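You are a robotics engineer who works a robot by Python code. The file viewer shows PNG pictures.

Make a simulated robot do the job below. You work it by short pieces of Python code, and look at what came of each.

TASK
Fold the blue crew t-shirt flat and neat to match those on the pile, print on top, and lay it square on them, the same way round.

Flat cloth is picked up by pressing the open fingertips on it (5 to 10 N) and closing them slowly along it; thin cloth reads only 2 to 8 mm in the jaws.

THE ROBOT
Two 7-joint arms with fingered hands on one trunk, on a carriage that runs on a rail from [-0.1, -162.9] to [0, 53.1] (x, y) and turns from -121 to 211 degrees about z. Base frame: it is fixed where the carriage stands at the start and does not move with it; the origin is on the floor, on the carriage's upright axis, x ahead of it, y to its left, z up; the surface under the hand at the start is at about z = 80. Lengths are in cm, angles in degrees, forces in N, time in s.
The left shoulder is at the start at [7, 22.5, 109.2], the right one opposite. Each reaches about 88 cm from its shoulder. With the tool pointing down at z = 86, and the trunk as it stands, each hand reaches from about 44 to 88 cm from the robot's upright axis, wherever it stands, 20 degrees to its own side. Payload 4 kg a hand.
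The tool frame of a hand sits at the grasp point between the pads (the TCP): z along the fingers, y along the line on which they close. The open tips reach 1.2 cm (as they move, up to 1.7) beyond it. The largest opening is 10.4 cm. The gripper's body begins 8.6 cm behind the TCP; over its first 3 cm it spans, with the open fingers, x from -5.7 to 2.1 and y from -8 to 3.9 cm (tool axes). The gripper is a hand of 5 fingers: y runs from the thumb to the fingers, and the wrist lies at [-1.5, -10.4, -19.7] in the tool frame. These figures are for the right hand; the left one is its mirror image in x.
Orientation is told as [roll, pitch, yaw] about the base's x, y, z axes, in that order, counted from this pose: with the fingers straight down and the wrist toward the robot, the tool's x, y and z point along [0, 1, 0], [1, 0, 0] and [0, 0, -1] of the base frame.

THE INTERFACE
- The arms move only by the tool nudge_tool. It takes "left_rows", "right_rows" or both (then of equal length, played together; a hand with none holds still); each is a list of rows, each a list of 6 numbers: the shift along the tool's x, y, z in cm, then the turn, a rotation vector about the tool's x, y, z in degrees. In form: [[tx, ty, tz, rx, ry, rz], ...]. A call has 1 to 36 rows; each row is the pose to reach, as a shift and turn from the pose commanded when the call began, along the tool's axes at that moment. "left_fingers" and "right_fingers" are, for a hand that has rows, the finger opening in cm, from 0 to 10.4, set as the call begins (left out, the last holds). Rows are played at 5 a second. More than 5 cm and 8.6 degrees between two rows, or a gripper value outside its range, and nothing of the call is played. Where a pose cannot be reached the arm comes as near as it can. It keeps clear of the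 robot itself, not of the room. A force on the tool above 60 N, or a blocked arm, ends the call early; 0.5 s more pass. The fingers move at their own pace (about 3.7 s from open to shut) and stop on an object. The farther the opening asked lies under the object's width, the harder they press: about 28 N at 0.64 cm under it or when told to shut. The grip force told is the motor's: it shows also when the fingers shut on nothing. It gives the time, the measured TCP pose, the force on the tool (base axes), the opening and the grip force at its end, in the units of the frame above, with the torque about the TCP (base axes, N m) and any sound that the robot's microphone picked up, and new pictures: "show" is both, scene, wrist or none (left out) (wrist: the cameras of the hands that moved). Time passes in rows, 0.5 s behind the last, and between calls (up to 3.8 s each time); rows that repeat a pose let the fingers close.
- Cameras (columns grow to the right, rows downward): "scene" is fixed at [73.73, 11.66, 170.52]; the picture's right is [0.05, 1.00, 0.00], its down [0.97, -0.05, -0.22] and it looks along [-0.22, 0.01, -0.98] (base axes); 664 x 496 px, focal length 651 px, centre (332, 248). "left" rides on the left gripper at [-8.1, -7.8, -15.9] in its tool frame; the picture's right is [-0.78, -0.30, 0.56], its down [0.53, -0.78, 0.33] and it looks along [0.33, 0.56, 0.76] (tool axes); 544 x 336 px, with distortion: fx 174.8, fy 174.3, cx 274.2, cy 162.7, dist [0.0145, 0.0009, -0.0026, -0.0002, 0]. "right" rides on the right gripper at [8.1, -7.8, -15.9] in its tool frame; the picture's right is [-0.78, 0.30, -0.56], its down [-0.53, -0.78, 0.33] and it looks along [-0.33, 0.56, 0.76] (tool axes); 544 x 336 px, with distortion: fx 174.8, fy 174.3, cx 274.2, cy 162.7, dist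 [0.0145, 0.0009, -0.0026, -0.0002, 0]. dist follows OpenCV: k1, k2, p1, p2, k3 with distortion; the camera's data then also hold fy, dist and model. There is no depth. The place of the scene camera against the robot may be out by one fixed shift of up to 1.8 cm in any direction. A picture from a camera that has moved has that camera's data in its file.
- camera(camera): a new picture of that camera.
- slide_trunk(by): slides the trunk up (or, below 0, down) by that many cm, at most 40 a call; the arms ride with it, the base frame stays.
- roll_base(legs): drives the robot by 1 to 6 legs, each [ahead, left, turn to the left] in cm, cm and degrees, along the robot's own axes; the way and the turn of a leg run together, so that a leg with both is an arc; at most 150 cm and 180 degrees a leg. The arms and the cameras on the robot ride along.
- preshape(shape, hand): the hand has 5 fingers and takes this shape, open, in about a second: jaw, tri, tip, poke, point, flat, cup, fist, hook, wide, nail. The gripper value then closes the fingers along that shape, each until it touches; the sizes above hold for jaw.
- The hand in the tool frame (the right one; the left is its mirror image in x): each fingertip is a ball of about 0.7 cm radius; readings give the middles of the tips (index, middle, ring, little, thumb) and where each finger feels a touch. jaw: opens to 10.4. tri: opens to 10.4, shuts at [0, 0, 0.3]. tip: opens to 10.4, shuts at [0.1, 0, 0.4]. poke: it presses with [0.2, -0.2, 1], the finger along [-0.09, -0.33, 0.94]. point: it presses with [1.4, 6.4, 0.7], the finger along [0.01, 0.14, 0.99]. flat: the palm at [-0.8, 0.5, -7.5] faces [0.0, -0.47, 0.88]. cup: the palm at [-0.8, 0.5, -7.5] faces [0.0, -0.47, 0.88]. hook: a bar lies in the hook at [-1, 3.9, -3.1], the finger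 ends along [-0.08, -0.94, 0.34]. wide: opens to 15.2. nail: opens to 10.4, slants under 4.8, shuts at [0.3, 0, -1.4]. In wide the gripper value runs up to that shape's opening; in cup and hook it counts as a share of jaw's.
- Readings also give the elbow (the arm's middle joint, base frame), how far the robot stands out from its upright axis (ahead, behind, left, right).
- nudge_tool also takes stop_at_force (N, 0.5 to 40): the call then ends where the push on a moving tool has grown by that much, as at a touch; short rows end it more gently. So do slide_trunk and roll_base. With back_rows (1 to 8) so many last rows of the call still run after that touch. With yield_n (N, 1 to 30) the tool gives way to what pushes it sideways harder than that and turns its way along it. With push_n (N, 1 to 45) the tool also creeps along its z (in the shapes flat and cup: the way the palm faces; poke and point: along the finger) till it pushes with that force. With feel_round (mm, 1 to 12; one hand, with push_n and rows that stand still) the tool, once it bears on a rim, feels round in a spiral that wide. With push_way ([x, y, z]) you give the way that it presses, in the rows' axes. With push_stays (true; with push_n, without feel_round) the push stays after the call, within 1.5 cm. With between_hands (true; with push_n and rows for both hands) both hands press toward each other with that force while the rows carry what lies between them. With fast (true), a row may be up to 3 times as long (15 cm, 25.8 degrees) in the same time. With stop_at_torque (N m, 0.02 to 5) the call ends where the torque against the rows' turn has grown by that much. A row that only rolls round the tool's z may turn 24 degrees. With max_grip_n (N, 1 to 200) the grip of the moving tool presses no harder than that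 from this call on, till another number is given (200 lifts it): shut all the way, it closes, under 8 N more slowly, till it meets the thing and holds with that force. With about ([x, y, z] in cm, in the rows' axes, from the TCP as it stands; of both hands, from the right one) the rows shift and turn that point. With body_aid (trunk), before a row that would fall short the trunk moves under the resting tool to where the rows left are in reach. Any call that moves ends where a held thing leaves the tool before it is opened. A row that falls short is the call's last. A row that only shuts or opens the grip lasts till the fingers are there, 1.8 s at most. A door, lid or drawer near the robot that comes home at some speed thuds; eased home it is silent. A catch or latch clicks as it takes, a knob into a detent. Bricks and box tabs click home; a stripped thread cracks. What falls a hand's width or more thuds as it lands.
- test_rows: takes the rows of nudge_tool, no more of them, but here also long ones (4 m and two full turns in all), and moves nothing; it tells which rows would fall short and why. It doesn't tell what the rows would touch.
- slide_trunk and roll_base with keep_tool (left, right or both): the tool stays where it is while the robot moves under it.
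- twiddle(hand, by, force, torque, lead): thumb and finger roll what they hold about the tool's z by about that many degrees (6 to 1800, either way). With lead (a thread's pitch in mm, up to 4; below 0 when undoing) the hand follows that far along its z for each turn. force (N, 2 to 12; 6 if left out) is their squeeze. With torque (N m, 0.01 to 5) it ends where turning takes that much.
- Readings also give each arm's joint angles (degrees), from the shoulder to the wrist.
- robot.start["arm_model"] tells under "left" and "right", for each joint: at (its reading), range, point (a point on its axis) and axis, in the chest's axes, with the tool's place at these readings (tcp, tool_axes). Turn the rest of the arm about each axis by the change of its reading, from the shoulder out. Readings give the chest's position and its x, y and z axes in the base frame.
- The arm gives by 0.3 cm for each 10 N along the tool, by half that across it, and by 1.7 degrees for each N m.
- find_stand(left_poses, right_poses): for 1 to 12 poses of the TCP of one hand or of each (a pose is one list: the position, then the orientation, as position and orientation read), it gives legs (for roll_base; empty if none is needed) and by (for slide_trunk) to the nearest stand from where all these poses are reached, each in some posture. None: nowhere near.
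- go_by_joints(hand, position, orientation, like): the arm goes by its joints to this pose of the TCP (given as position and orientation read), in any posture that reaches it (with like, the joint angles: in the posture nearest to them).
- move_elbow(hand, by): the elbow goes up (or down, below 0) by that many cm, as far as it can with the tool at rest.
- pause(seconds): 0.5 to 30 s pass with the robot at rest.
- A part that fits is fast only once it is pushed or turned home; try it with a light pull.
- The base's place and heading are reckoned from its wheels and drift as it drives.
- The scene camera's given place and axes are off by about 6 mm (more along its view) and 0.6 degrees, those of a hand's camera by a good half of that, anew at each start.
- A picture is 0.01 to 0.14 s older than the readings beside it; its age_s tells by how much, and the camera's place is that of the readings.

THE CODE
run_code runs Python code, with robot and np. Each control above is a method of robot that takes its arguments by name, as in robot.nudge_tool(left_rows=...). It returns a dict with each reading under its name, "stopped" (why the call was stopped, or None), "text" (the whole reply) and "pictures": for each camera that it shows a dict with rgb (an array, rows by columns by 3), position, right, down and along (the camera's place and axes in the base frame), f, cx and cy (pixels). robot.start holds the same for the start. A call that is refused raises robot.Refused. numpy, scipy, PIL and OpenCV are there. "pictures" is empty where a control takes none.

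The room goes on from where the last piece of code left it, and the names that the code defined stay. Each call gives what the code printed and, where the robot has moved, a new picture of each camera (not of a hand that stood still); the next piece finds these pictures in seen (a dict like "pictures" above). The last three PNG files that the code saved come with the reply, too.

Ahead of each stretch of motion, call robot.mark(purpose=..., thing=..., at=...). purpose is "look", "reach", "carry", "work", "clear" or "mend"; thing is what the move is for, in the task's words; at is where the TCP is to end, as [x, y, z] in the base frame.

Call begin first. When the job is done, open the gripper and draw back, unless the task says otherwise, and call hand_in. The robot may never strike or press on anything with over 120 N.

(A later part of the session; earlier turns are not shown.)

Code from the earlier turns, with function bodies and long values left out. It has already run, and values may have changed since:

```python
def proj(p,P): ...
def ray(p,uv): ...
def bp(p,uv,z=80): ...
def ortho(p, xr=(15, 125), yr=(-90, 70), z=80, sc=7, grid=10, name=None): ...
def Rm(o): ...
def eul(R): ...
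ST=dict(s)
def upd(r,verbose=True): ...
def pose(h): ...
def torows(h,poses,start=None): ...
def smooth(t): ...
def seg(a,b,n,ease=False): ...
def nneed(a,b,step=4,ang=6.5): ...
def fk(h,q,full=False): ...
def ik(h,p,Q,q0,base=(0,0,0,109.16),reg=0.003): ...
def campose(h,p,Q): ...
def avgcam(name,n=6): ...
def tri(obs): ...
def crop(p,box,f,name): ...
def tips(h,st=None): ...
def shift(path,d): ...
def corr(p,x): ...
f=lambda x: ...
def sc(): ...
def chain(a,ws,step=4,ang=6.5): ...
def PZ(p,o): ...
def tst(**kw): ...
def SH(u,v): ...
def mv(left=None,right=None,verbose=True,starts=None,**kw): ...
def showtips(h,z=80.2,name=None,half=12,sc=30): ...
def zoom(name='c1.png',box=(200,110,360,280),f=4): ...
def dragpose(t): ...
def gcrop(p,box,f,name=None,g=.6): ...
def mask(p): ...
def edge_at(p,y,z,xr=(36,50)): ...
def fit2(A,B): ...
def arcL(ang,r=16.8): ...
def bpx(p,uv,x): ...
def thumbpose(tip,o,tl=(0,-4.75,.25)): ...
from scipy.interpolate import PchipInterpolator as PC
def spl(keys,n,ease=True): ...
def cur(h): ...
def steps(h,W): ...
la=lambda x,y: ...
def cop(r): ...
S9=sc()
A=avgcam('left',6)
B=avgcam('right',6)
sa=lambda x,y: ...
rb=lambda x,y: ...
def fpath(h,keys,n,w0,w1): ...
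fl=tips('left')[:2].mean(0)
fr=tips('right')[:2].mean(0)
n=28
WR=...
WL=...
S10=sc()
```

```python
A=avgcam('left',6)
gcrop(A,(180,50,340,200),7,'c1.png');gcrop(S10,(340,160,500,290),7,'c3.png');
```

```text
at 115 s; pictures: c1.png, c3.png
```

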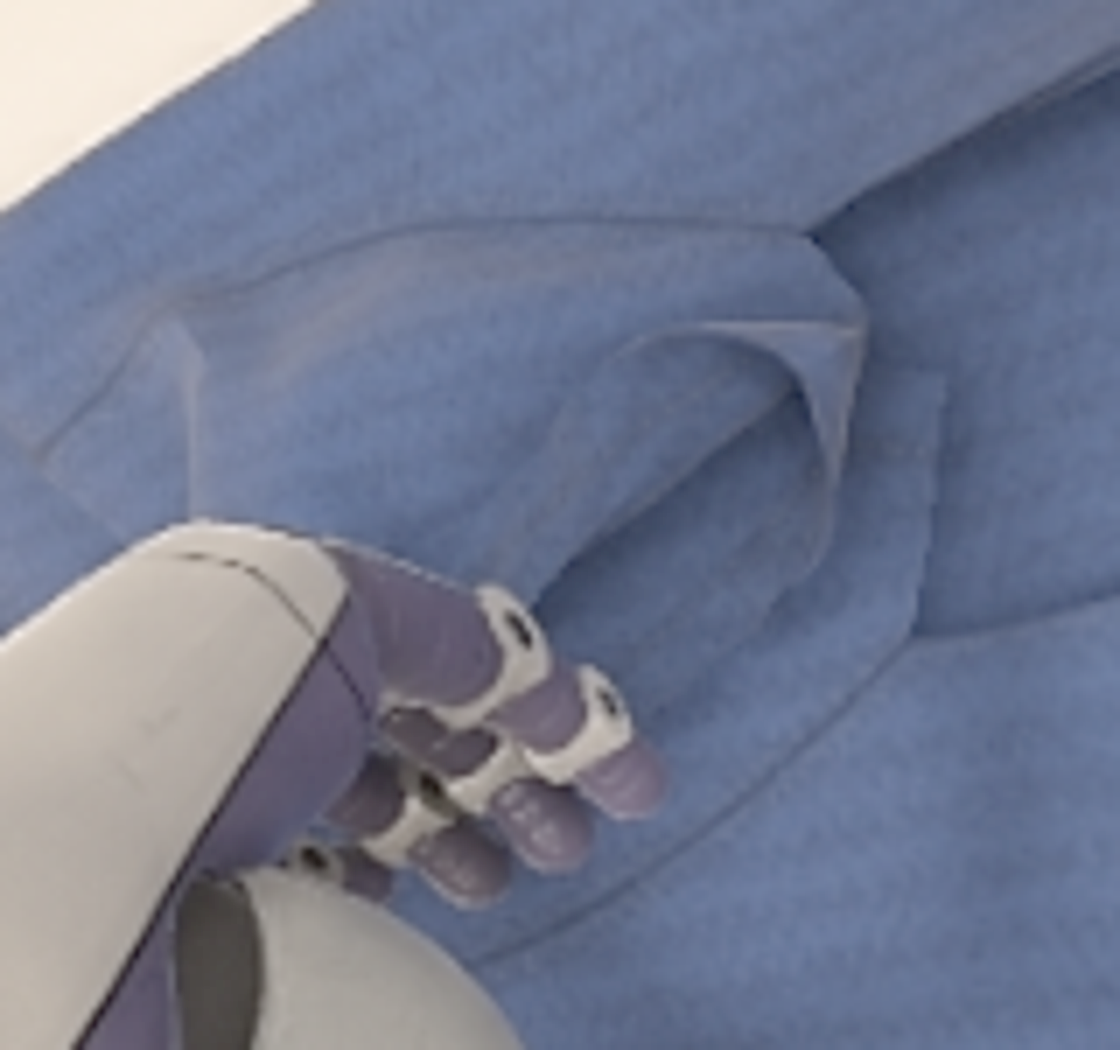

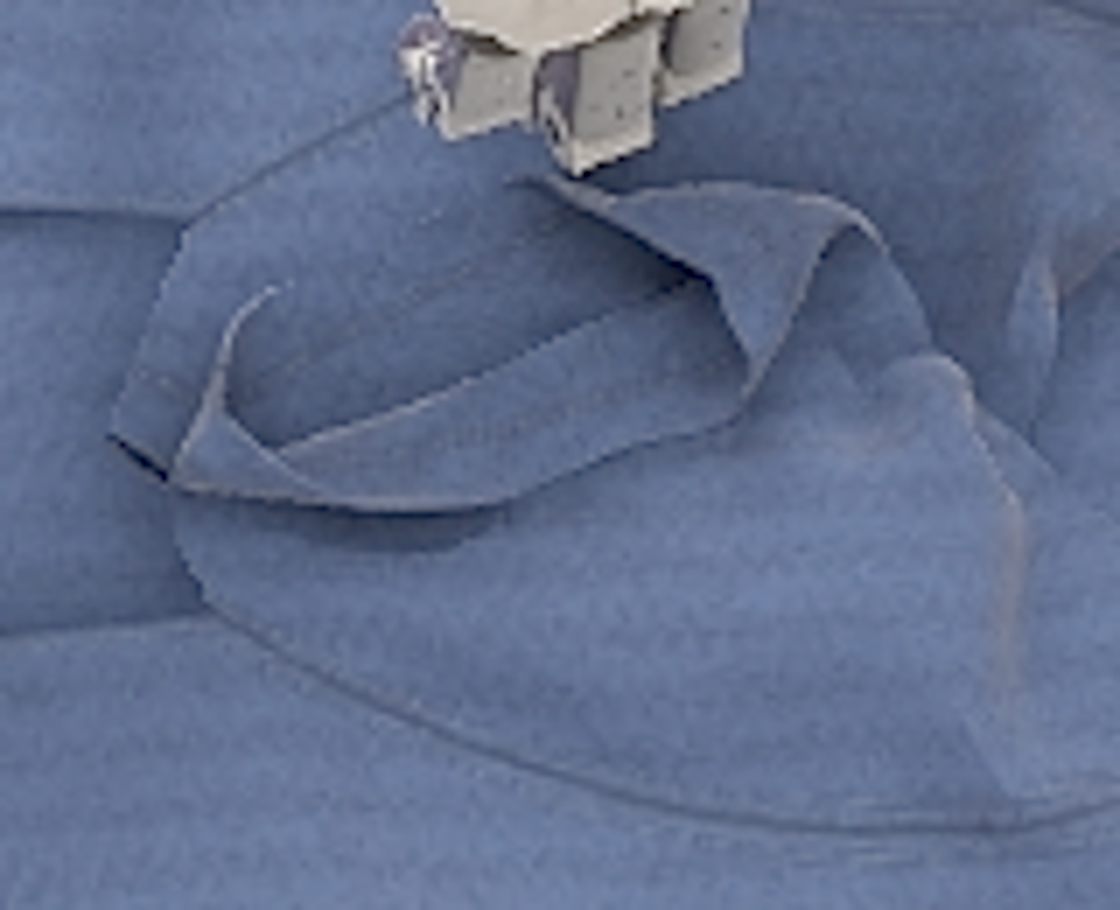

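```python
la=lambda x,y:(180+x/7-.43,50+y/7-.43);sa=lambda x,y:(340+x/7-.43,160+y/7-.43)
for n_,p1,p2 in(('corner',(865,325),(175,487)),('twist',(700,325),(335,505)),('lower tip',(825,555),(275,288)),('armpit',(808,236),(205,600)),('seam',(180,310),(1010,800)),('edge',(560,420),(600,465))):
    print(n_,tri([(A,la(*p1)),(S10,sa(*p2))]))
print(bp(S10,[sa(745,410),sa(850,215),sa(530,180),sa(950,360)],83).round(1))
```

```text
corner (array([52.33, 16.81, 82.31]), [array([-0.5,  0.3]), array([-0.5,  0.1])])
twist (array([53.12, 19.72, 83.35]), [array([-1.1,  0.7]), array([-1.2,  0.4])])
lower tip (array([48.38, 18.85, 82.15]), [array([-1.7,  1. ]), array([-1.8,  0.6])])
armpit (array([54.56, 17.37, 82.03]), [array([ 0.2, -0.1]), array([0.2, 0. ])])
seam (array([59.36, 32.63, 82.12]), [array([-0.5,  0.6]), array([-0.8,  0.6])])
edge (array([52.7 , 24.28, 82.39]), [array([-5.6,  4.1]), array([-6.8,  3.3])])
[[51.5 28.1 83. ]
 [47.6 30.5 83. ]
 [46.6 24.2 83. ]
 [50.6 32.2 83. ]]
at 115 s; pictures: none, as the robot has not moved
```

```python
fl=tips('left')[:2].mean(0)
WL=fpath('left',[(0,fl,ST['left_orientation']),(.2,[53,21,86],[0,20,5]),(.3,[55.8,20.2,85],[0,20,-5]),(.38,[55.4,20.0,83.0],[0,20,-8]),(.53,[51,20.3,82.6],[0,20,-8]),(.65,[49.3,23,82.5],[0,20,-8]),(.76,[47.8,26,82.5],[0,20,-8]),(.86,[46,29,82.5],[0,20,-8]),(.93,[43.8,29.8,82.8],[0,20,-8]),(1,[42.8,29.8,85.5],[0,20,-8])],24,7,7)
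print(steps('left',WL),tst(left=WL))
robot.mark(purpose='mend',thing='blue t-shirt, far cuff brushed flat',at=list(WL[-1][0]))
r=mv(left=WL)
S10=sc();A=avgcam('left',6)
gcrop(A,(180,50,400,230),5,'c1.png');gcrop(S10,(330,130,560,330),5,'c3.png');
```

```text
(np.float64(2.1), np.float64(4.6)) every row is in reach
t 120.0 stopped None
  left [39.05, 30.06, 87.28] [-0.1, 20.2, -8.2] F [-0.2, -0.3, -0.2] w 7.09 g 0.0 q [-1.4, 118.9, -35.7, 137.2, 63.3, -34.4, 63.2]
  right [50.46, -26.76, 87.09] [0.0, 16.3, 30.2] F [0.1, 0.3, 0.2] w 6.98 g 0.0 q [48.2, 28.5, -43.1, 95.7, 53.5, -91.9, -0.1]
at 120 s; pictures: scene, left, c1.png, c3.png
```

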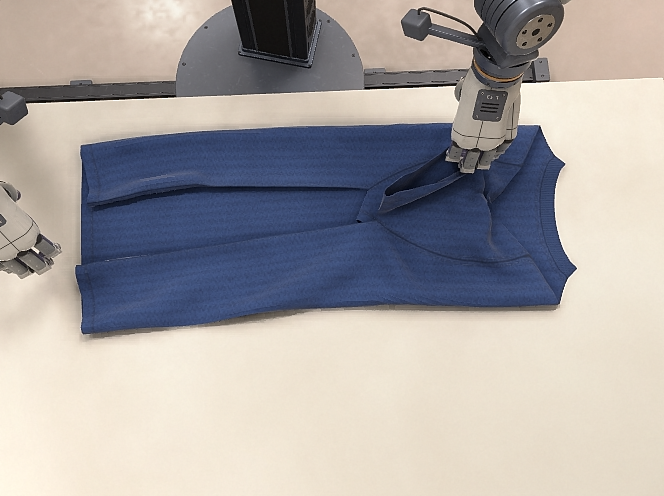

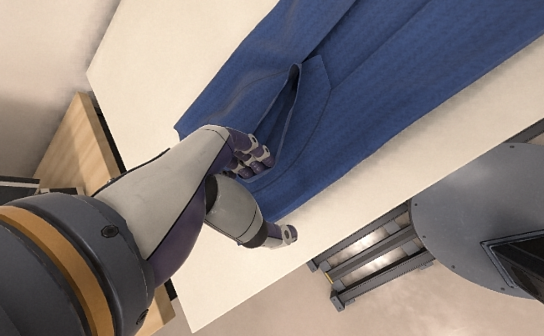

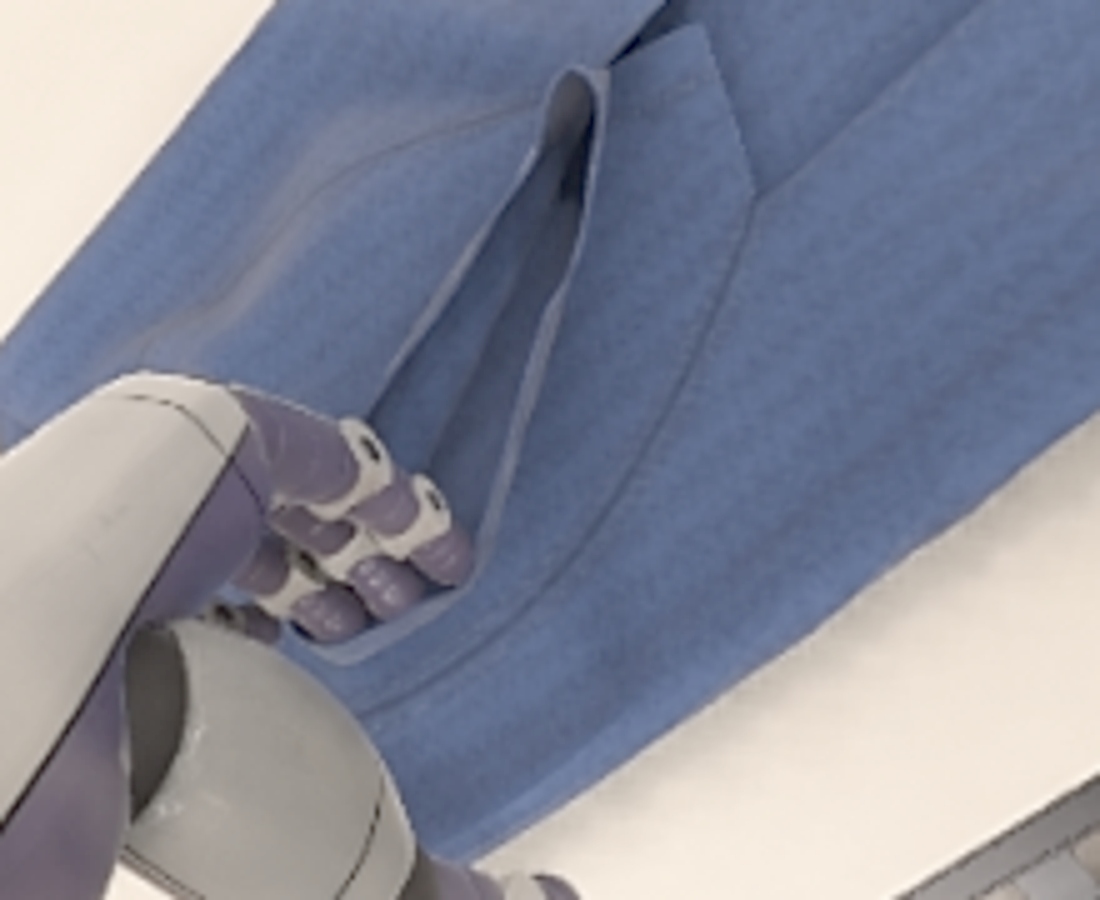

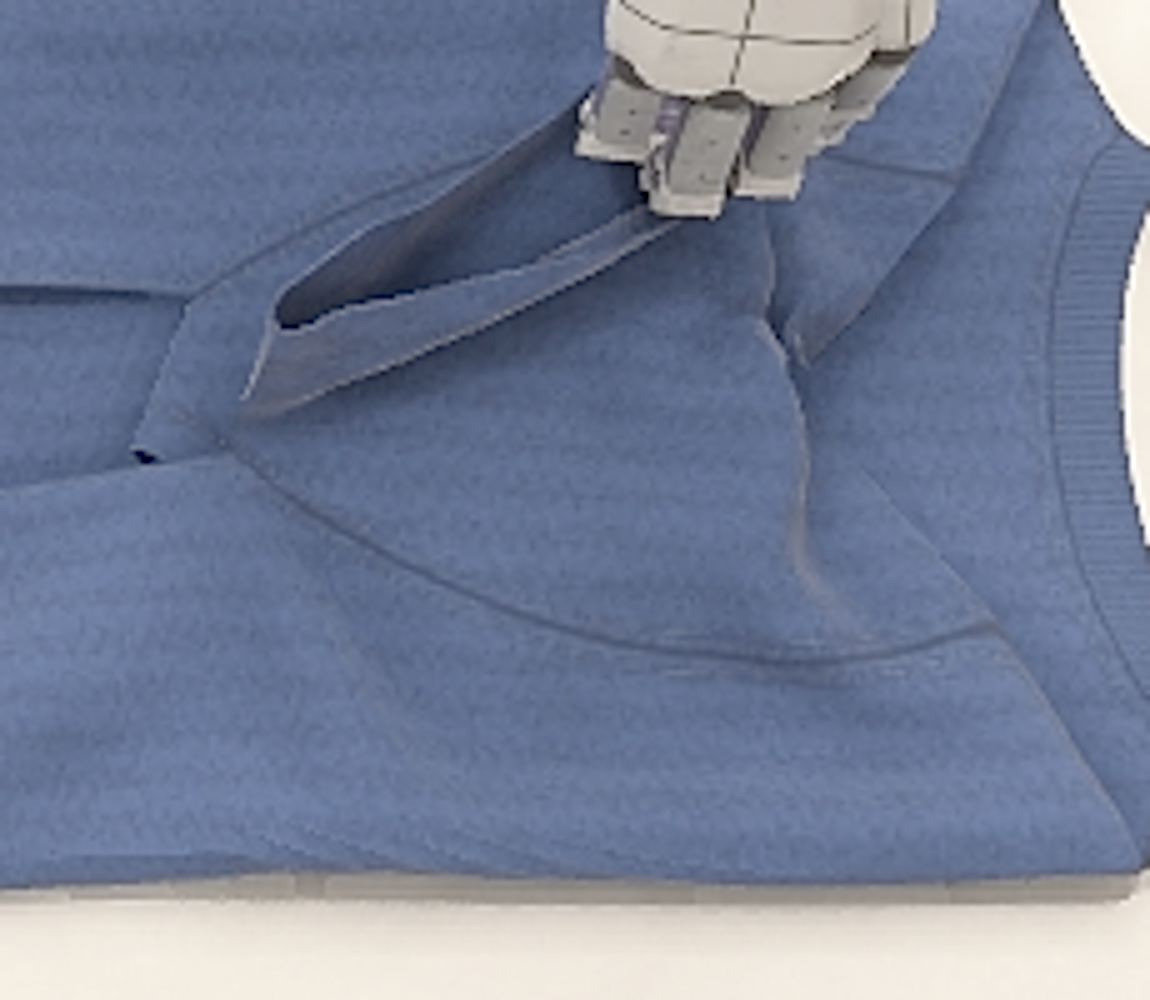

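```python
fl=tips('left')[:2].mean(0);print(fl)
WL=fpath('left',[(0,fl,ST['left_orientation']),(.35,[42.3,29.8,82.9],[0,12,-8]),(.5,[42.3,29.8,82.8],[0,5,-8]),(.7,[43.0,29.6,85.2],[0,0,-8]),(.85,[43.6,29.6,87.5],[0,-4,-8]),(1,[44,29.6,89],[0,-5,-8])],14,7,7)
print(steps('left',WL),tst(left=WL))
robot.mark(purpose='mend',thing='blue t-shirt, fingers out of the cuff',at=list(WL[-1][0]))
r=mv(left=WL)
S10=sc();A=avgcam('left',6)
gcrop(A,(200,80,420,280),5,'c1.png');ortho(S10,xr=(28,72),yr=(-32,52),z=81,sc=14,grid=5,name='c2.png');
```

```text
[42.82401038 29.74782686 85.46260665]
(np.float64(1.0), np.float64(3.4)) left hand would fall short: row 10, 11, 12, 13, 14 (row 10: joint 4 at its end (1 is at the shoulder); short by 0.9 cm and 2.0 degrees; the last pose is in reach with the trunk moved by 5.0 cm; with body_aid the robot looks for a place from which the rows are in reach)
t 122.7 stopped None
  left [38.66, 30.13, 84.85] [0.0, 1.3, -8.0] F [0.0, -0.1, -0.1] w 7.09 g 0.0 q [19.6, 112.4, -68.9, 143.9, 6.9, -36.2, 97.1]
  right [50.46, -26.76, 87.09] [0.0, 16.3, 30.2] F [0.1, 0.0, 0.2] w 6.98 g 0.1 q [48.2, 28.5, -43.1, 95.7, 53.5, -91.9, -0.1]
at 123 s; pictures: scene, left, c1.png, c2.png
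```

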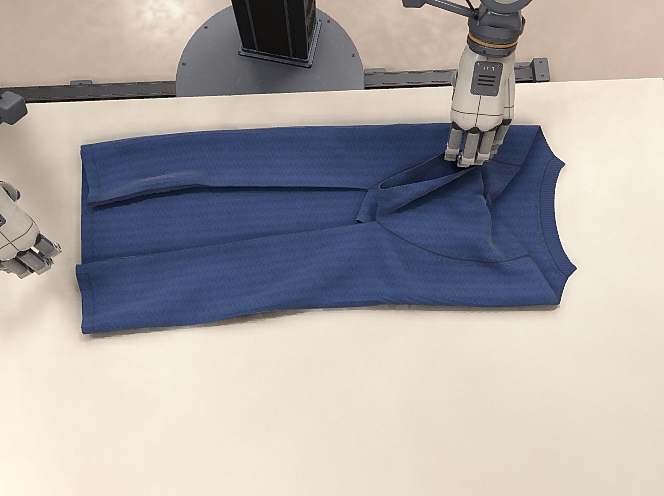

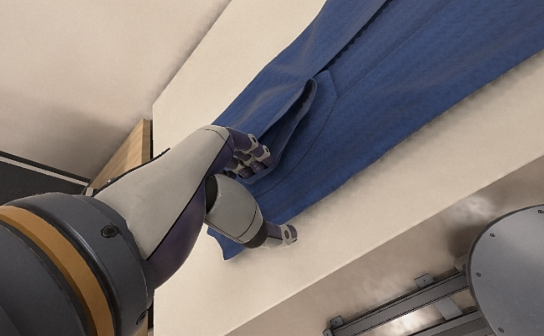

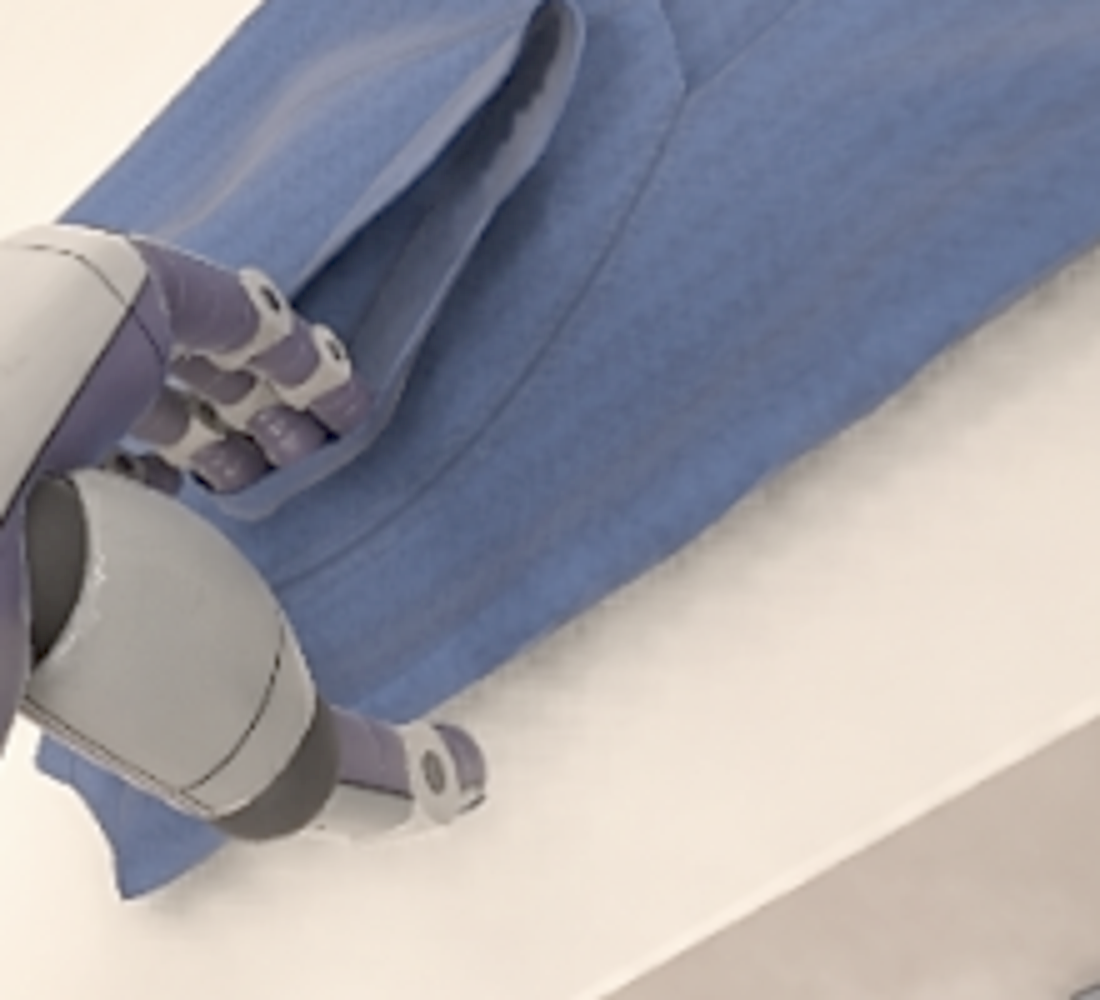

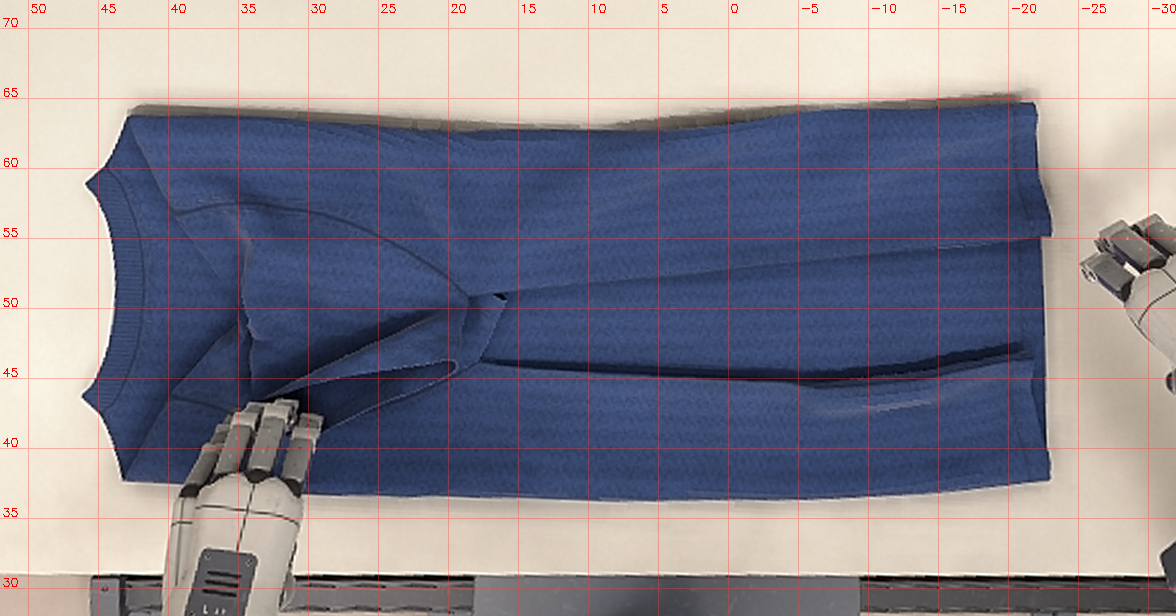

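```python
r=upd(robot.slide_trunk(by=13,keep_tool='both'))
fl=tips('left')[:2].mean(0);print(fl,r['left_elbow'])
WL=fpath('left',[(0,fl,ST['left_orientation']),(.35,[43.6,29.6,85.3],[0,-5,-8]),(.7,[44.2,29.5,87.3],[0,-10,-8]),(1,[44.4,29.5,89.5],[0,-12,-8])],8,7,7)
t=tst(left=WL);print(t)
if 'every' in t: r=mv(left=WL)
S10=sc();A=avgcam('left',6)
gcrop(A,(200,80,420,280),5,'c1.png');ortho(S10,xr=(28,72),yr=(-32,52),z=81,sc=14,grid=5,name='c2.png');
```

```text
t 125.1 stopped None
  left [38.61, 30.09, 84.8] [0.0, 1.3, -8.0] F [0.3, 0.0, -0.1] w 7.09 g 0.0 q [19.0, 90.7, -82.1, 127.2, -13.2, -40.9, 105.8]
  right [50.46, -26.79, 87.01] [0.0, 16.3, 30.2] F [-0.1, -0.1, 0.1] w 6.98 g 0.0 q [38.8, 26.9, -47.5, 85.4, 46.9, -75.6, -6.1]
[42.76632824 29.7381265  84.30538334] [21.41, 52.9, 128.8]
every row is in reach
t 127.5 stopped None
  left [40.21, 29.83, 89.1] [-0.1, -12.2, -8.1] F [0.2, 0.0, 0.0] w 7.09 g 0.0 q [16.8, 94.6, -84.1, 131.7, -36.1, -48.5, 122.7]
  right [50.48, -26.78, 87.05] [0.0, 16.3, 30.2] F [0.1, -0.2, 0.0] w 6.98 g 0.1 q [38.9, 26.9, -47.5, 85.5, 47.0, -75.7, -6.0]
at 128 s; pictures: scene, left, c1.png, c2.png
```

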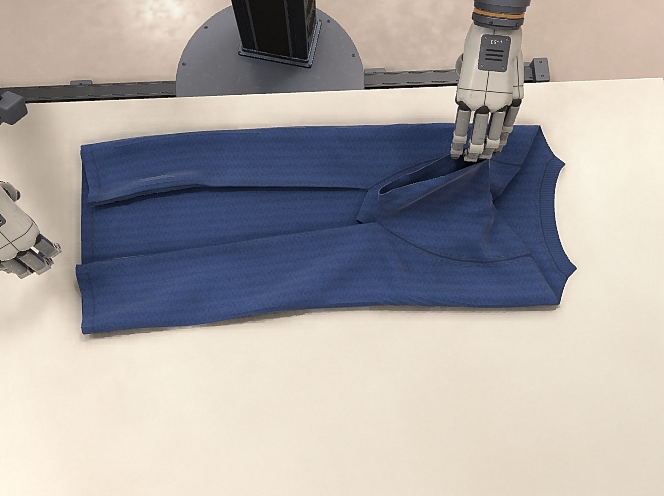

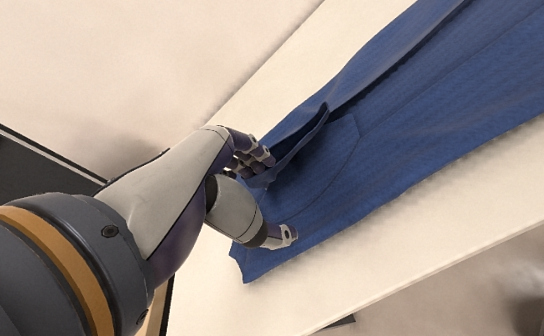

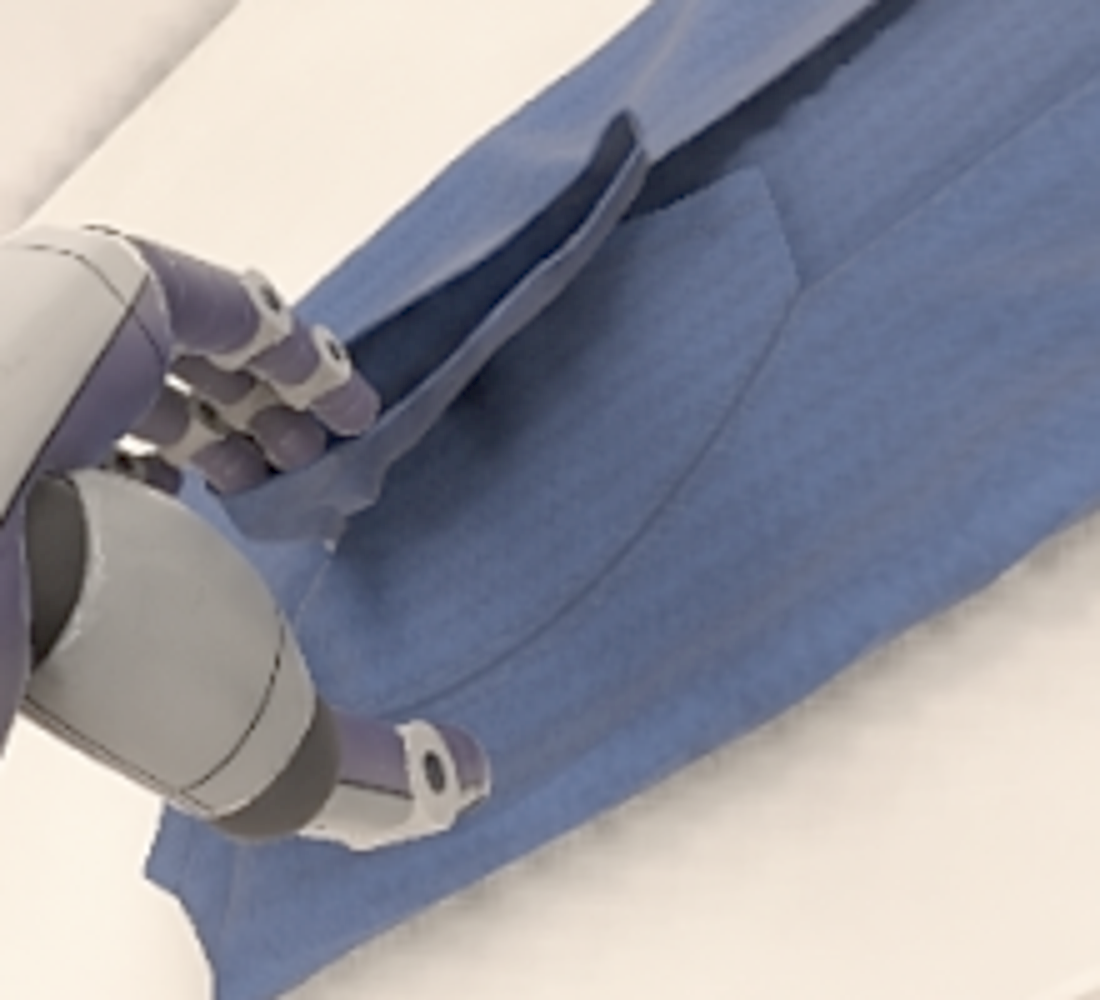

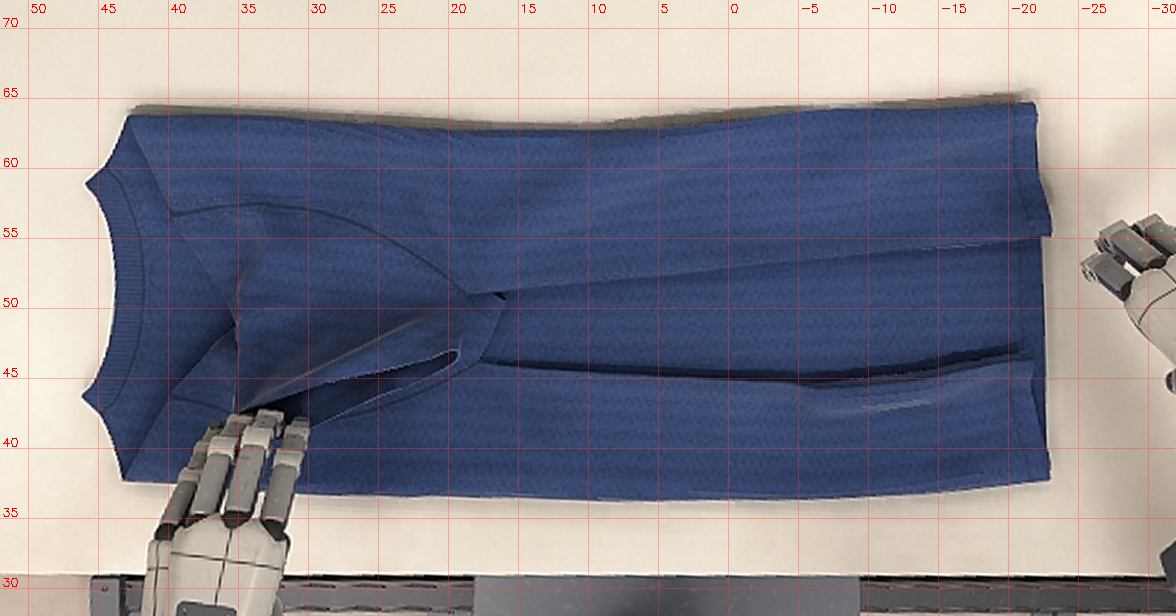

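```python
fl=tips('left')[:2].mean(0)
WL=fpath('left',[(0,fl,ST['left_orientation']),(1,fl+[.6,0,.3],[0,-12,-5])],14,7,0)
WL+=spl([(0,WL[-1][0],[0,-12,-5]),(.5,[50,29,94.5],[0,-12,0]),(1,[56.5,28.5,98.5],[0,-10,5])],9)
t=tst(left=WL);print(t,steps('left',WL))
robot.mark(purpose='mend',thing='blue t-shirt, far fold let back out',at=list(WL[-1][0]))
if 'every' in t: r=mv(left=WL,left_fingers=0,max_grip_n=9)
print(r['left_fingertips'])
S10=sc();A=avgcam('left',6)
gcrop(A,(200,80,420,280),5,'c1.png');ortho(S10,xr=(28,72),yr=(-32,52),z=81,sc=14,grid=5,name='c2.png');
```

```text
every row is in reach (np.float64(2.0), np.float64(1.3))
t 132.7 stopped None
  left [56.56, 28.53, 98.46] [0.0, -10.0, 5.0] F [0.1, -0.3, -0.1] w 0.0 g 8.8 q [34.8, 86.0, -60.9, 123.8, 21.6, -54.7, 83.8]
  right [50.48, -26.77, 87.06] [0.0, 16.3, 30.2] F [-0.2, -0.1, -0.2] w 6.98 g 0.0 q [38.9, 26.9, -47.5, 85.5, 46.9, -75.7, -6.0]
[[-0.56, 0.02, 0.37], [1.12, 0.31, 0.56], [2.83, 0.06, -0.08], [4.14, 0.11, -1.22], [-0.04, -0.75, 0.37]]
at 134 s; pictures: scene, left, c1.png, c2.png
```

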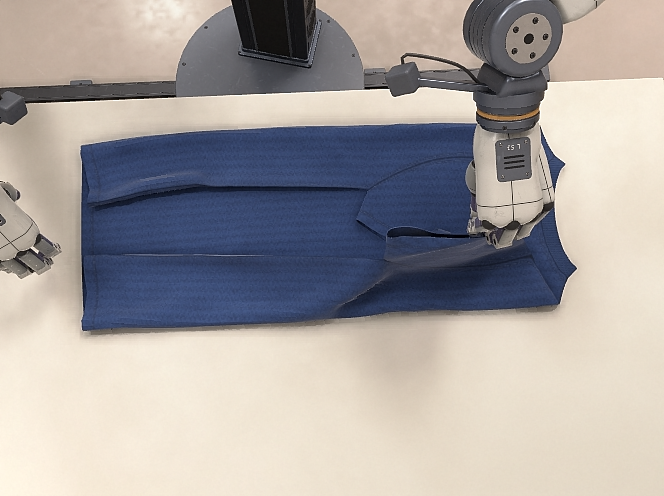

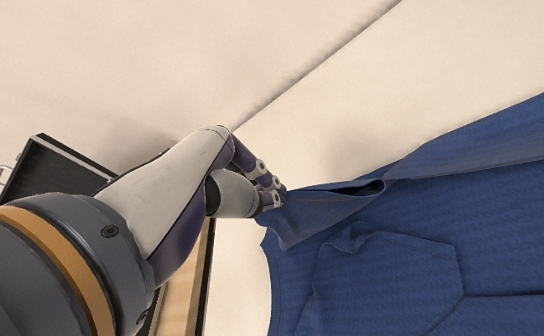

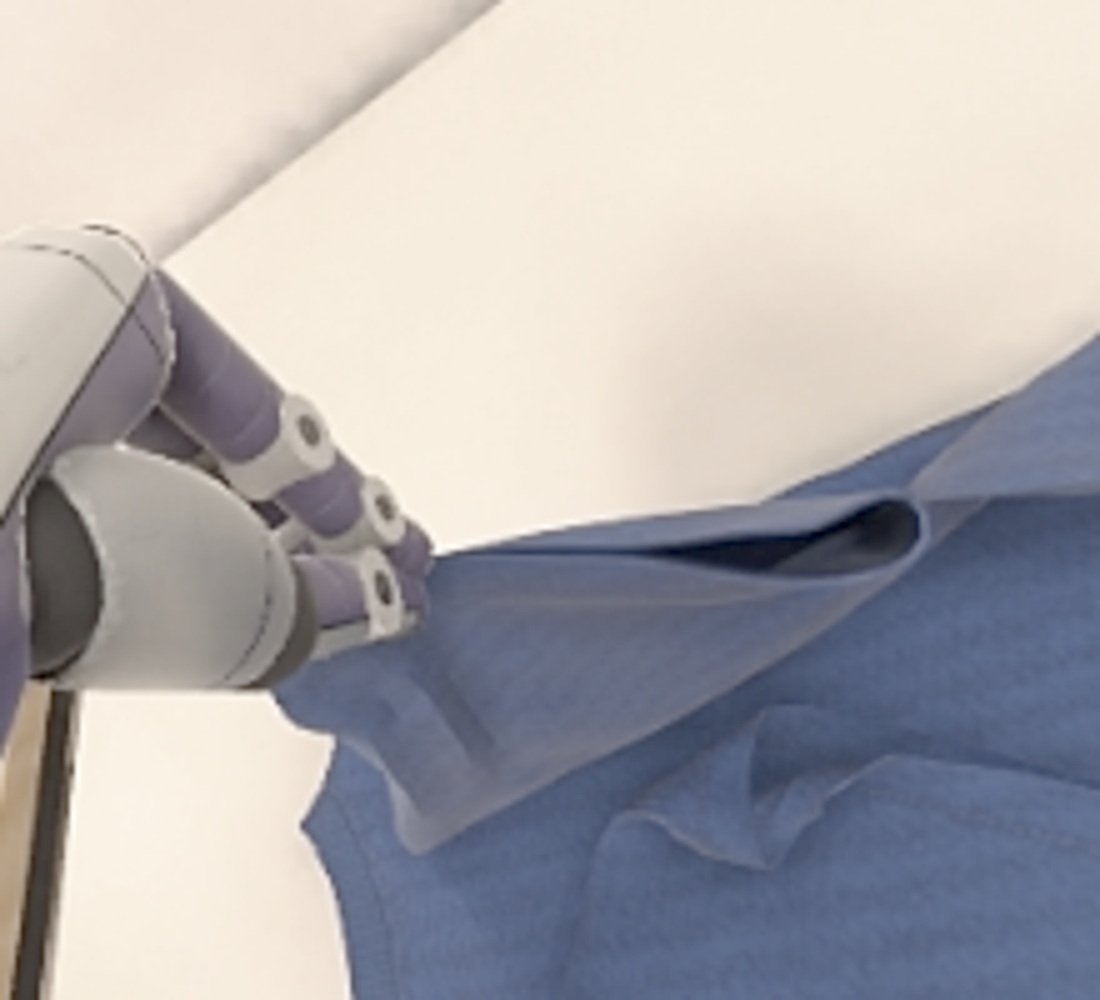

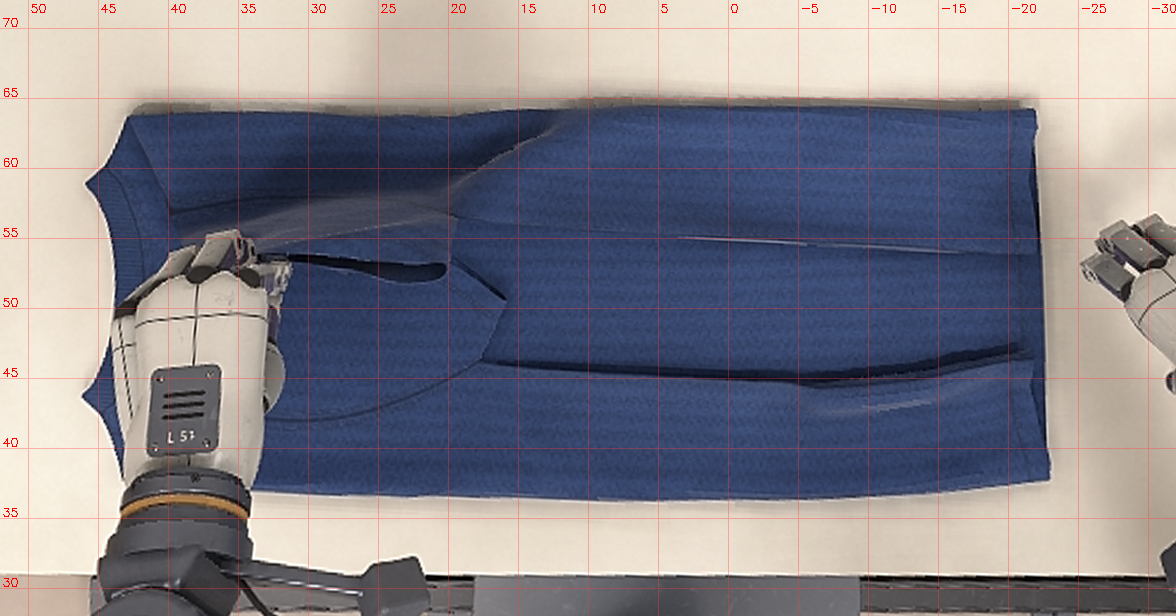

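```python
WL=spl([(0,*cur('left')),(.2,[60.5,28,98.3],[0,-10,5]),(.28,[60.5,28,98.0],[0,-10,5]),(.52,[54.5,27.8,95.3],[0,-14,6]),(.78,[48.7,27.7,89.8],[0,-18,8]),(1,[46.2,27.7,83.8],[0,-20,8])],17)
t=tst(left=WL);print(t,steps('left',WL))
robot.mark(purpose='mend',thing='blue t-shirt, far sleeve laid down again',at=list(WL[-1][0]))
if 'every' in t: r=mv(left=WL)
S10=sc();A=avgcam('left',6)
gcrop(A,(200,80,420,280),5,'c1.png');ortho(S10,xr=(28,72),yr=(-32,52),z=81,sc=14,grid=5,name='c2.png');
```

```text
every row is in reach (np.float64(2.5), np.float64(1.6))
t 141.8 stopped None
  left [46.14, 27.7, 83.82] [-0.2, -19.9, 8.3] F [0.4, 0.1, 0.2] w 0.0 g 9.5 q [10.2, 74.1, -72.4, 120.3, -30.3, -67.2, 120.1]
  right [50.48, -26.77, 87.07] [0.0, 16.3, 30.2] F [0.0, -0.1, 0.0] w 6.98 g 0.0 q [38.9, 26.9, -47.5, 85.5, 47.0, -75.7, -6.0]
at 142 s; pictures: scene, left, c1.png, c2.png
```

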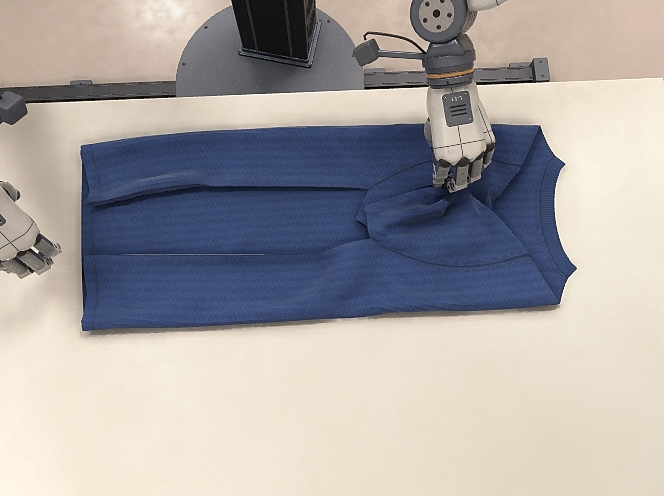

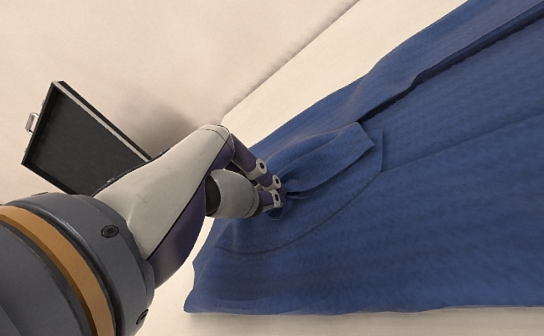

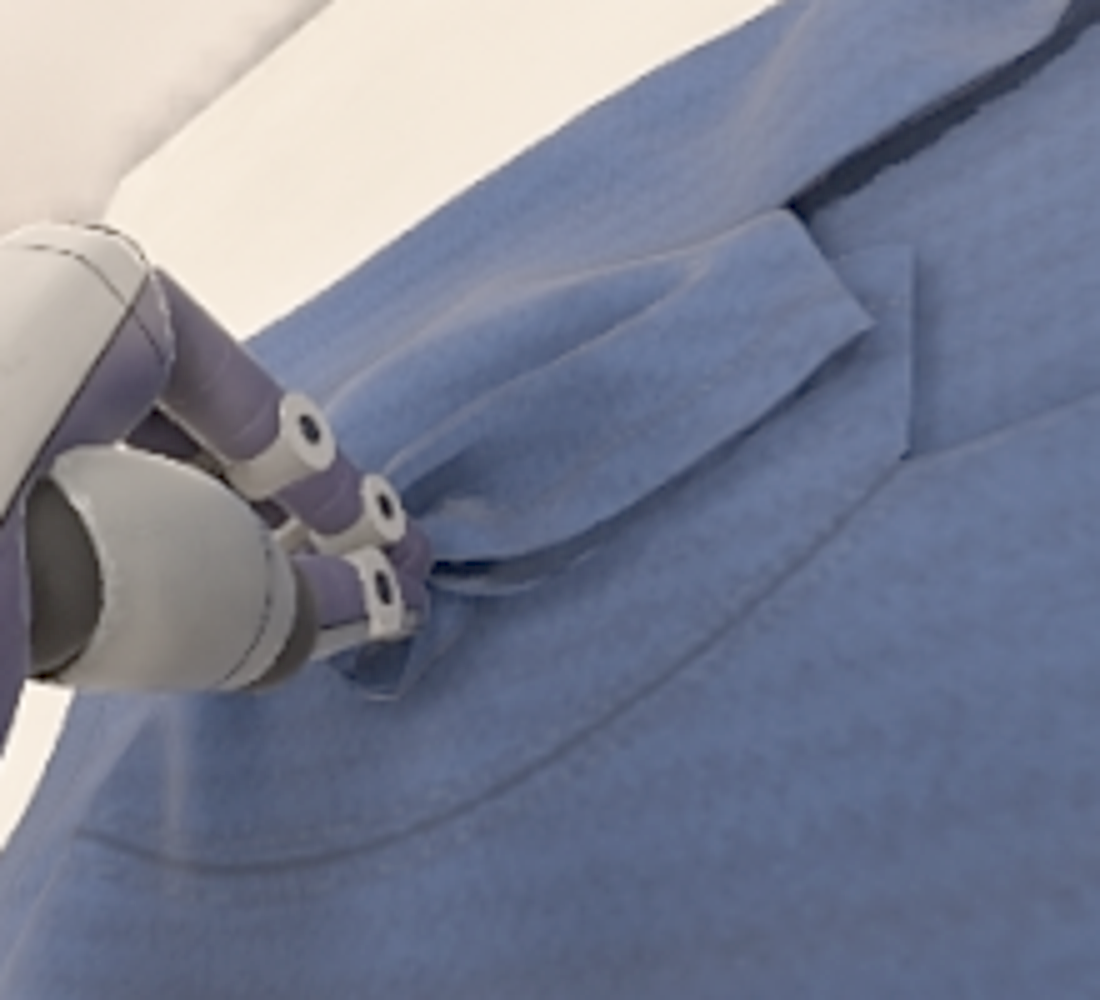

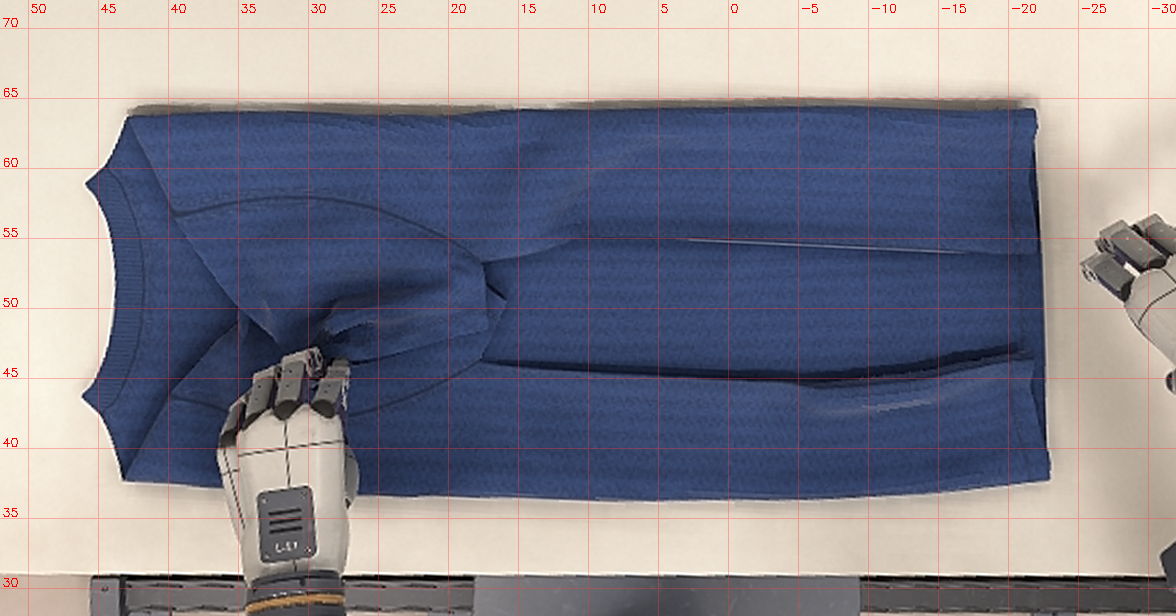

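```python
a=PZ([44.1,28.2,83.2],[0,-14,8])
r=mv(left=seg(pose('left'),a,4,True),verbose=False)
robot.mark(purpose='clear',thing='blue t-shirt, far cuff let go',at=[43.5,27.5,90])
fl=tips('left')[:2].mean(0)
WL=fpath('left',[(0,fl,ST['left_orientation']),(.45,fl+[.5,-.2,.3],[0,-5,8]),(.6,fl+[1.2,-.6,1.3],[0,-5,8]),(.8,fl+[1.7,-.8,3.5],[0,-5,8]),(1,fl+[2,-.8,6],[0,-5,8])],13,0,3.5)
t=tst(left=WL);print(t,steps('left',WL))
if 'every' in t: r=mv(left=WL,left_fingers=3.5)
S10=sc();A=avgcam('left',6)
gcrop(A,(200,80,420,280),5,'c1.png');ortho(S10,xr=(28,72),yr=(-32,52),z=81,sc=14,grid=5,name='c2.png');
```

```text
every row is in reach (np.float64(1.0), np.float64(2.6))
t 146.6 stopped None
  left [43.8, 27.11, 88.98] [-0.1, -5.0, 8.0] F [0.0, 0.1, 0.0] w 3.36 g 0.1 q [16.0, 84.5, -67.8, 132.5, -2.5, -62.1, 106.5]
  right [50.48, -26.77, 87.06] [0.0, 16.3, 30.2] F [-0.1, -0.2, 0.0] w 6.98 g 0.0 q [38.9, 26.9, -47.5, 85.5, 47.0, -75.7, -6.0]
at 147 s; pictures: scene, left, c1.png, c2.png
```

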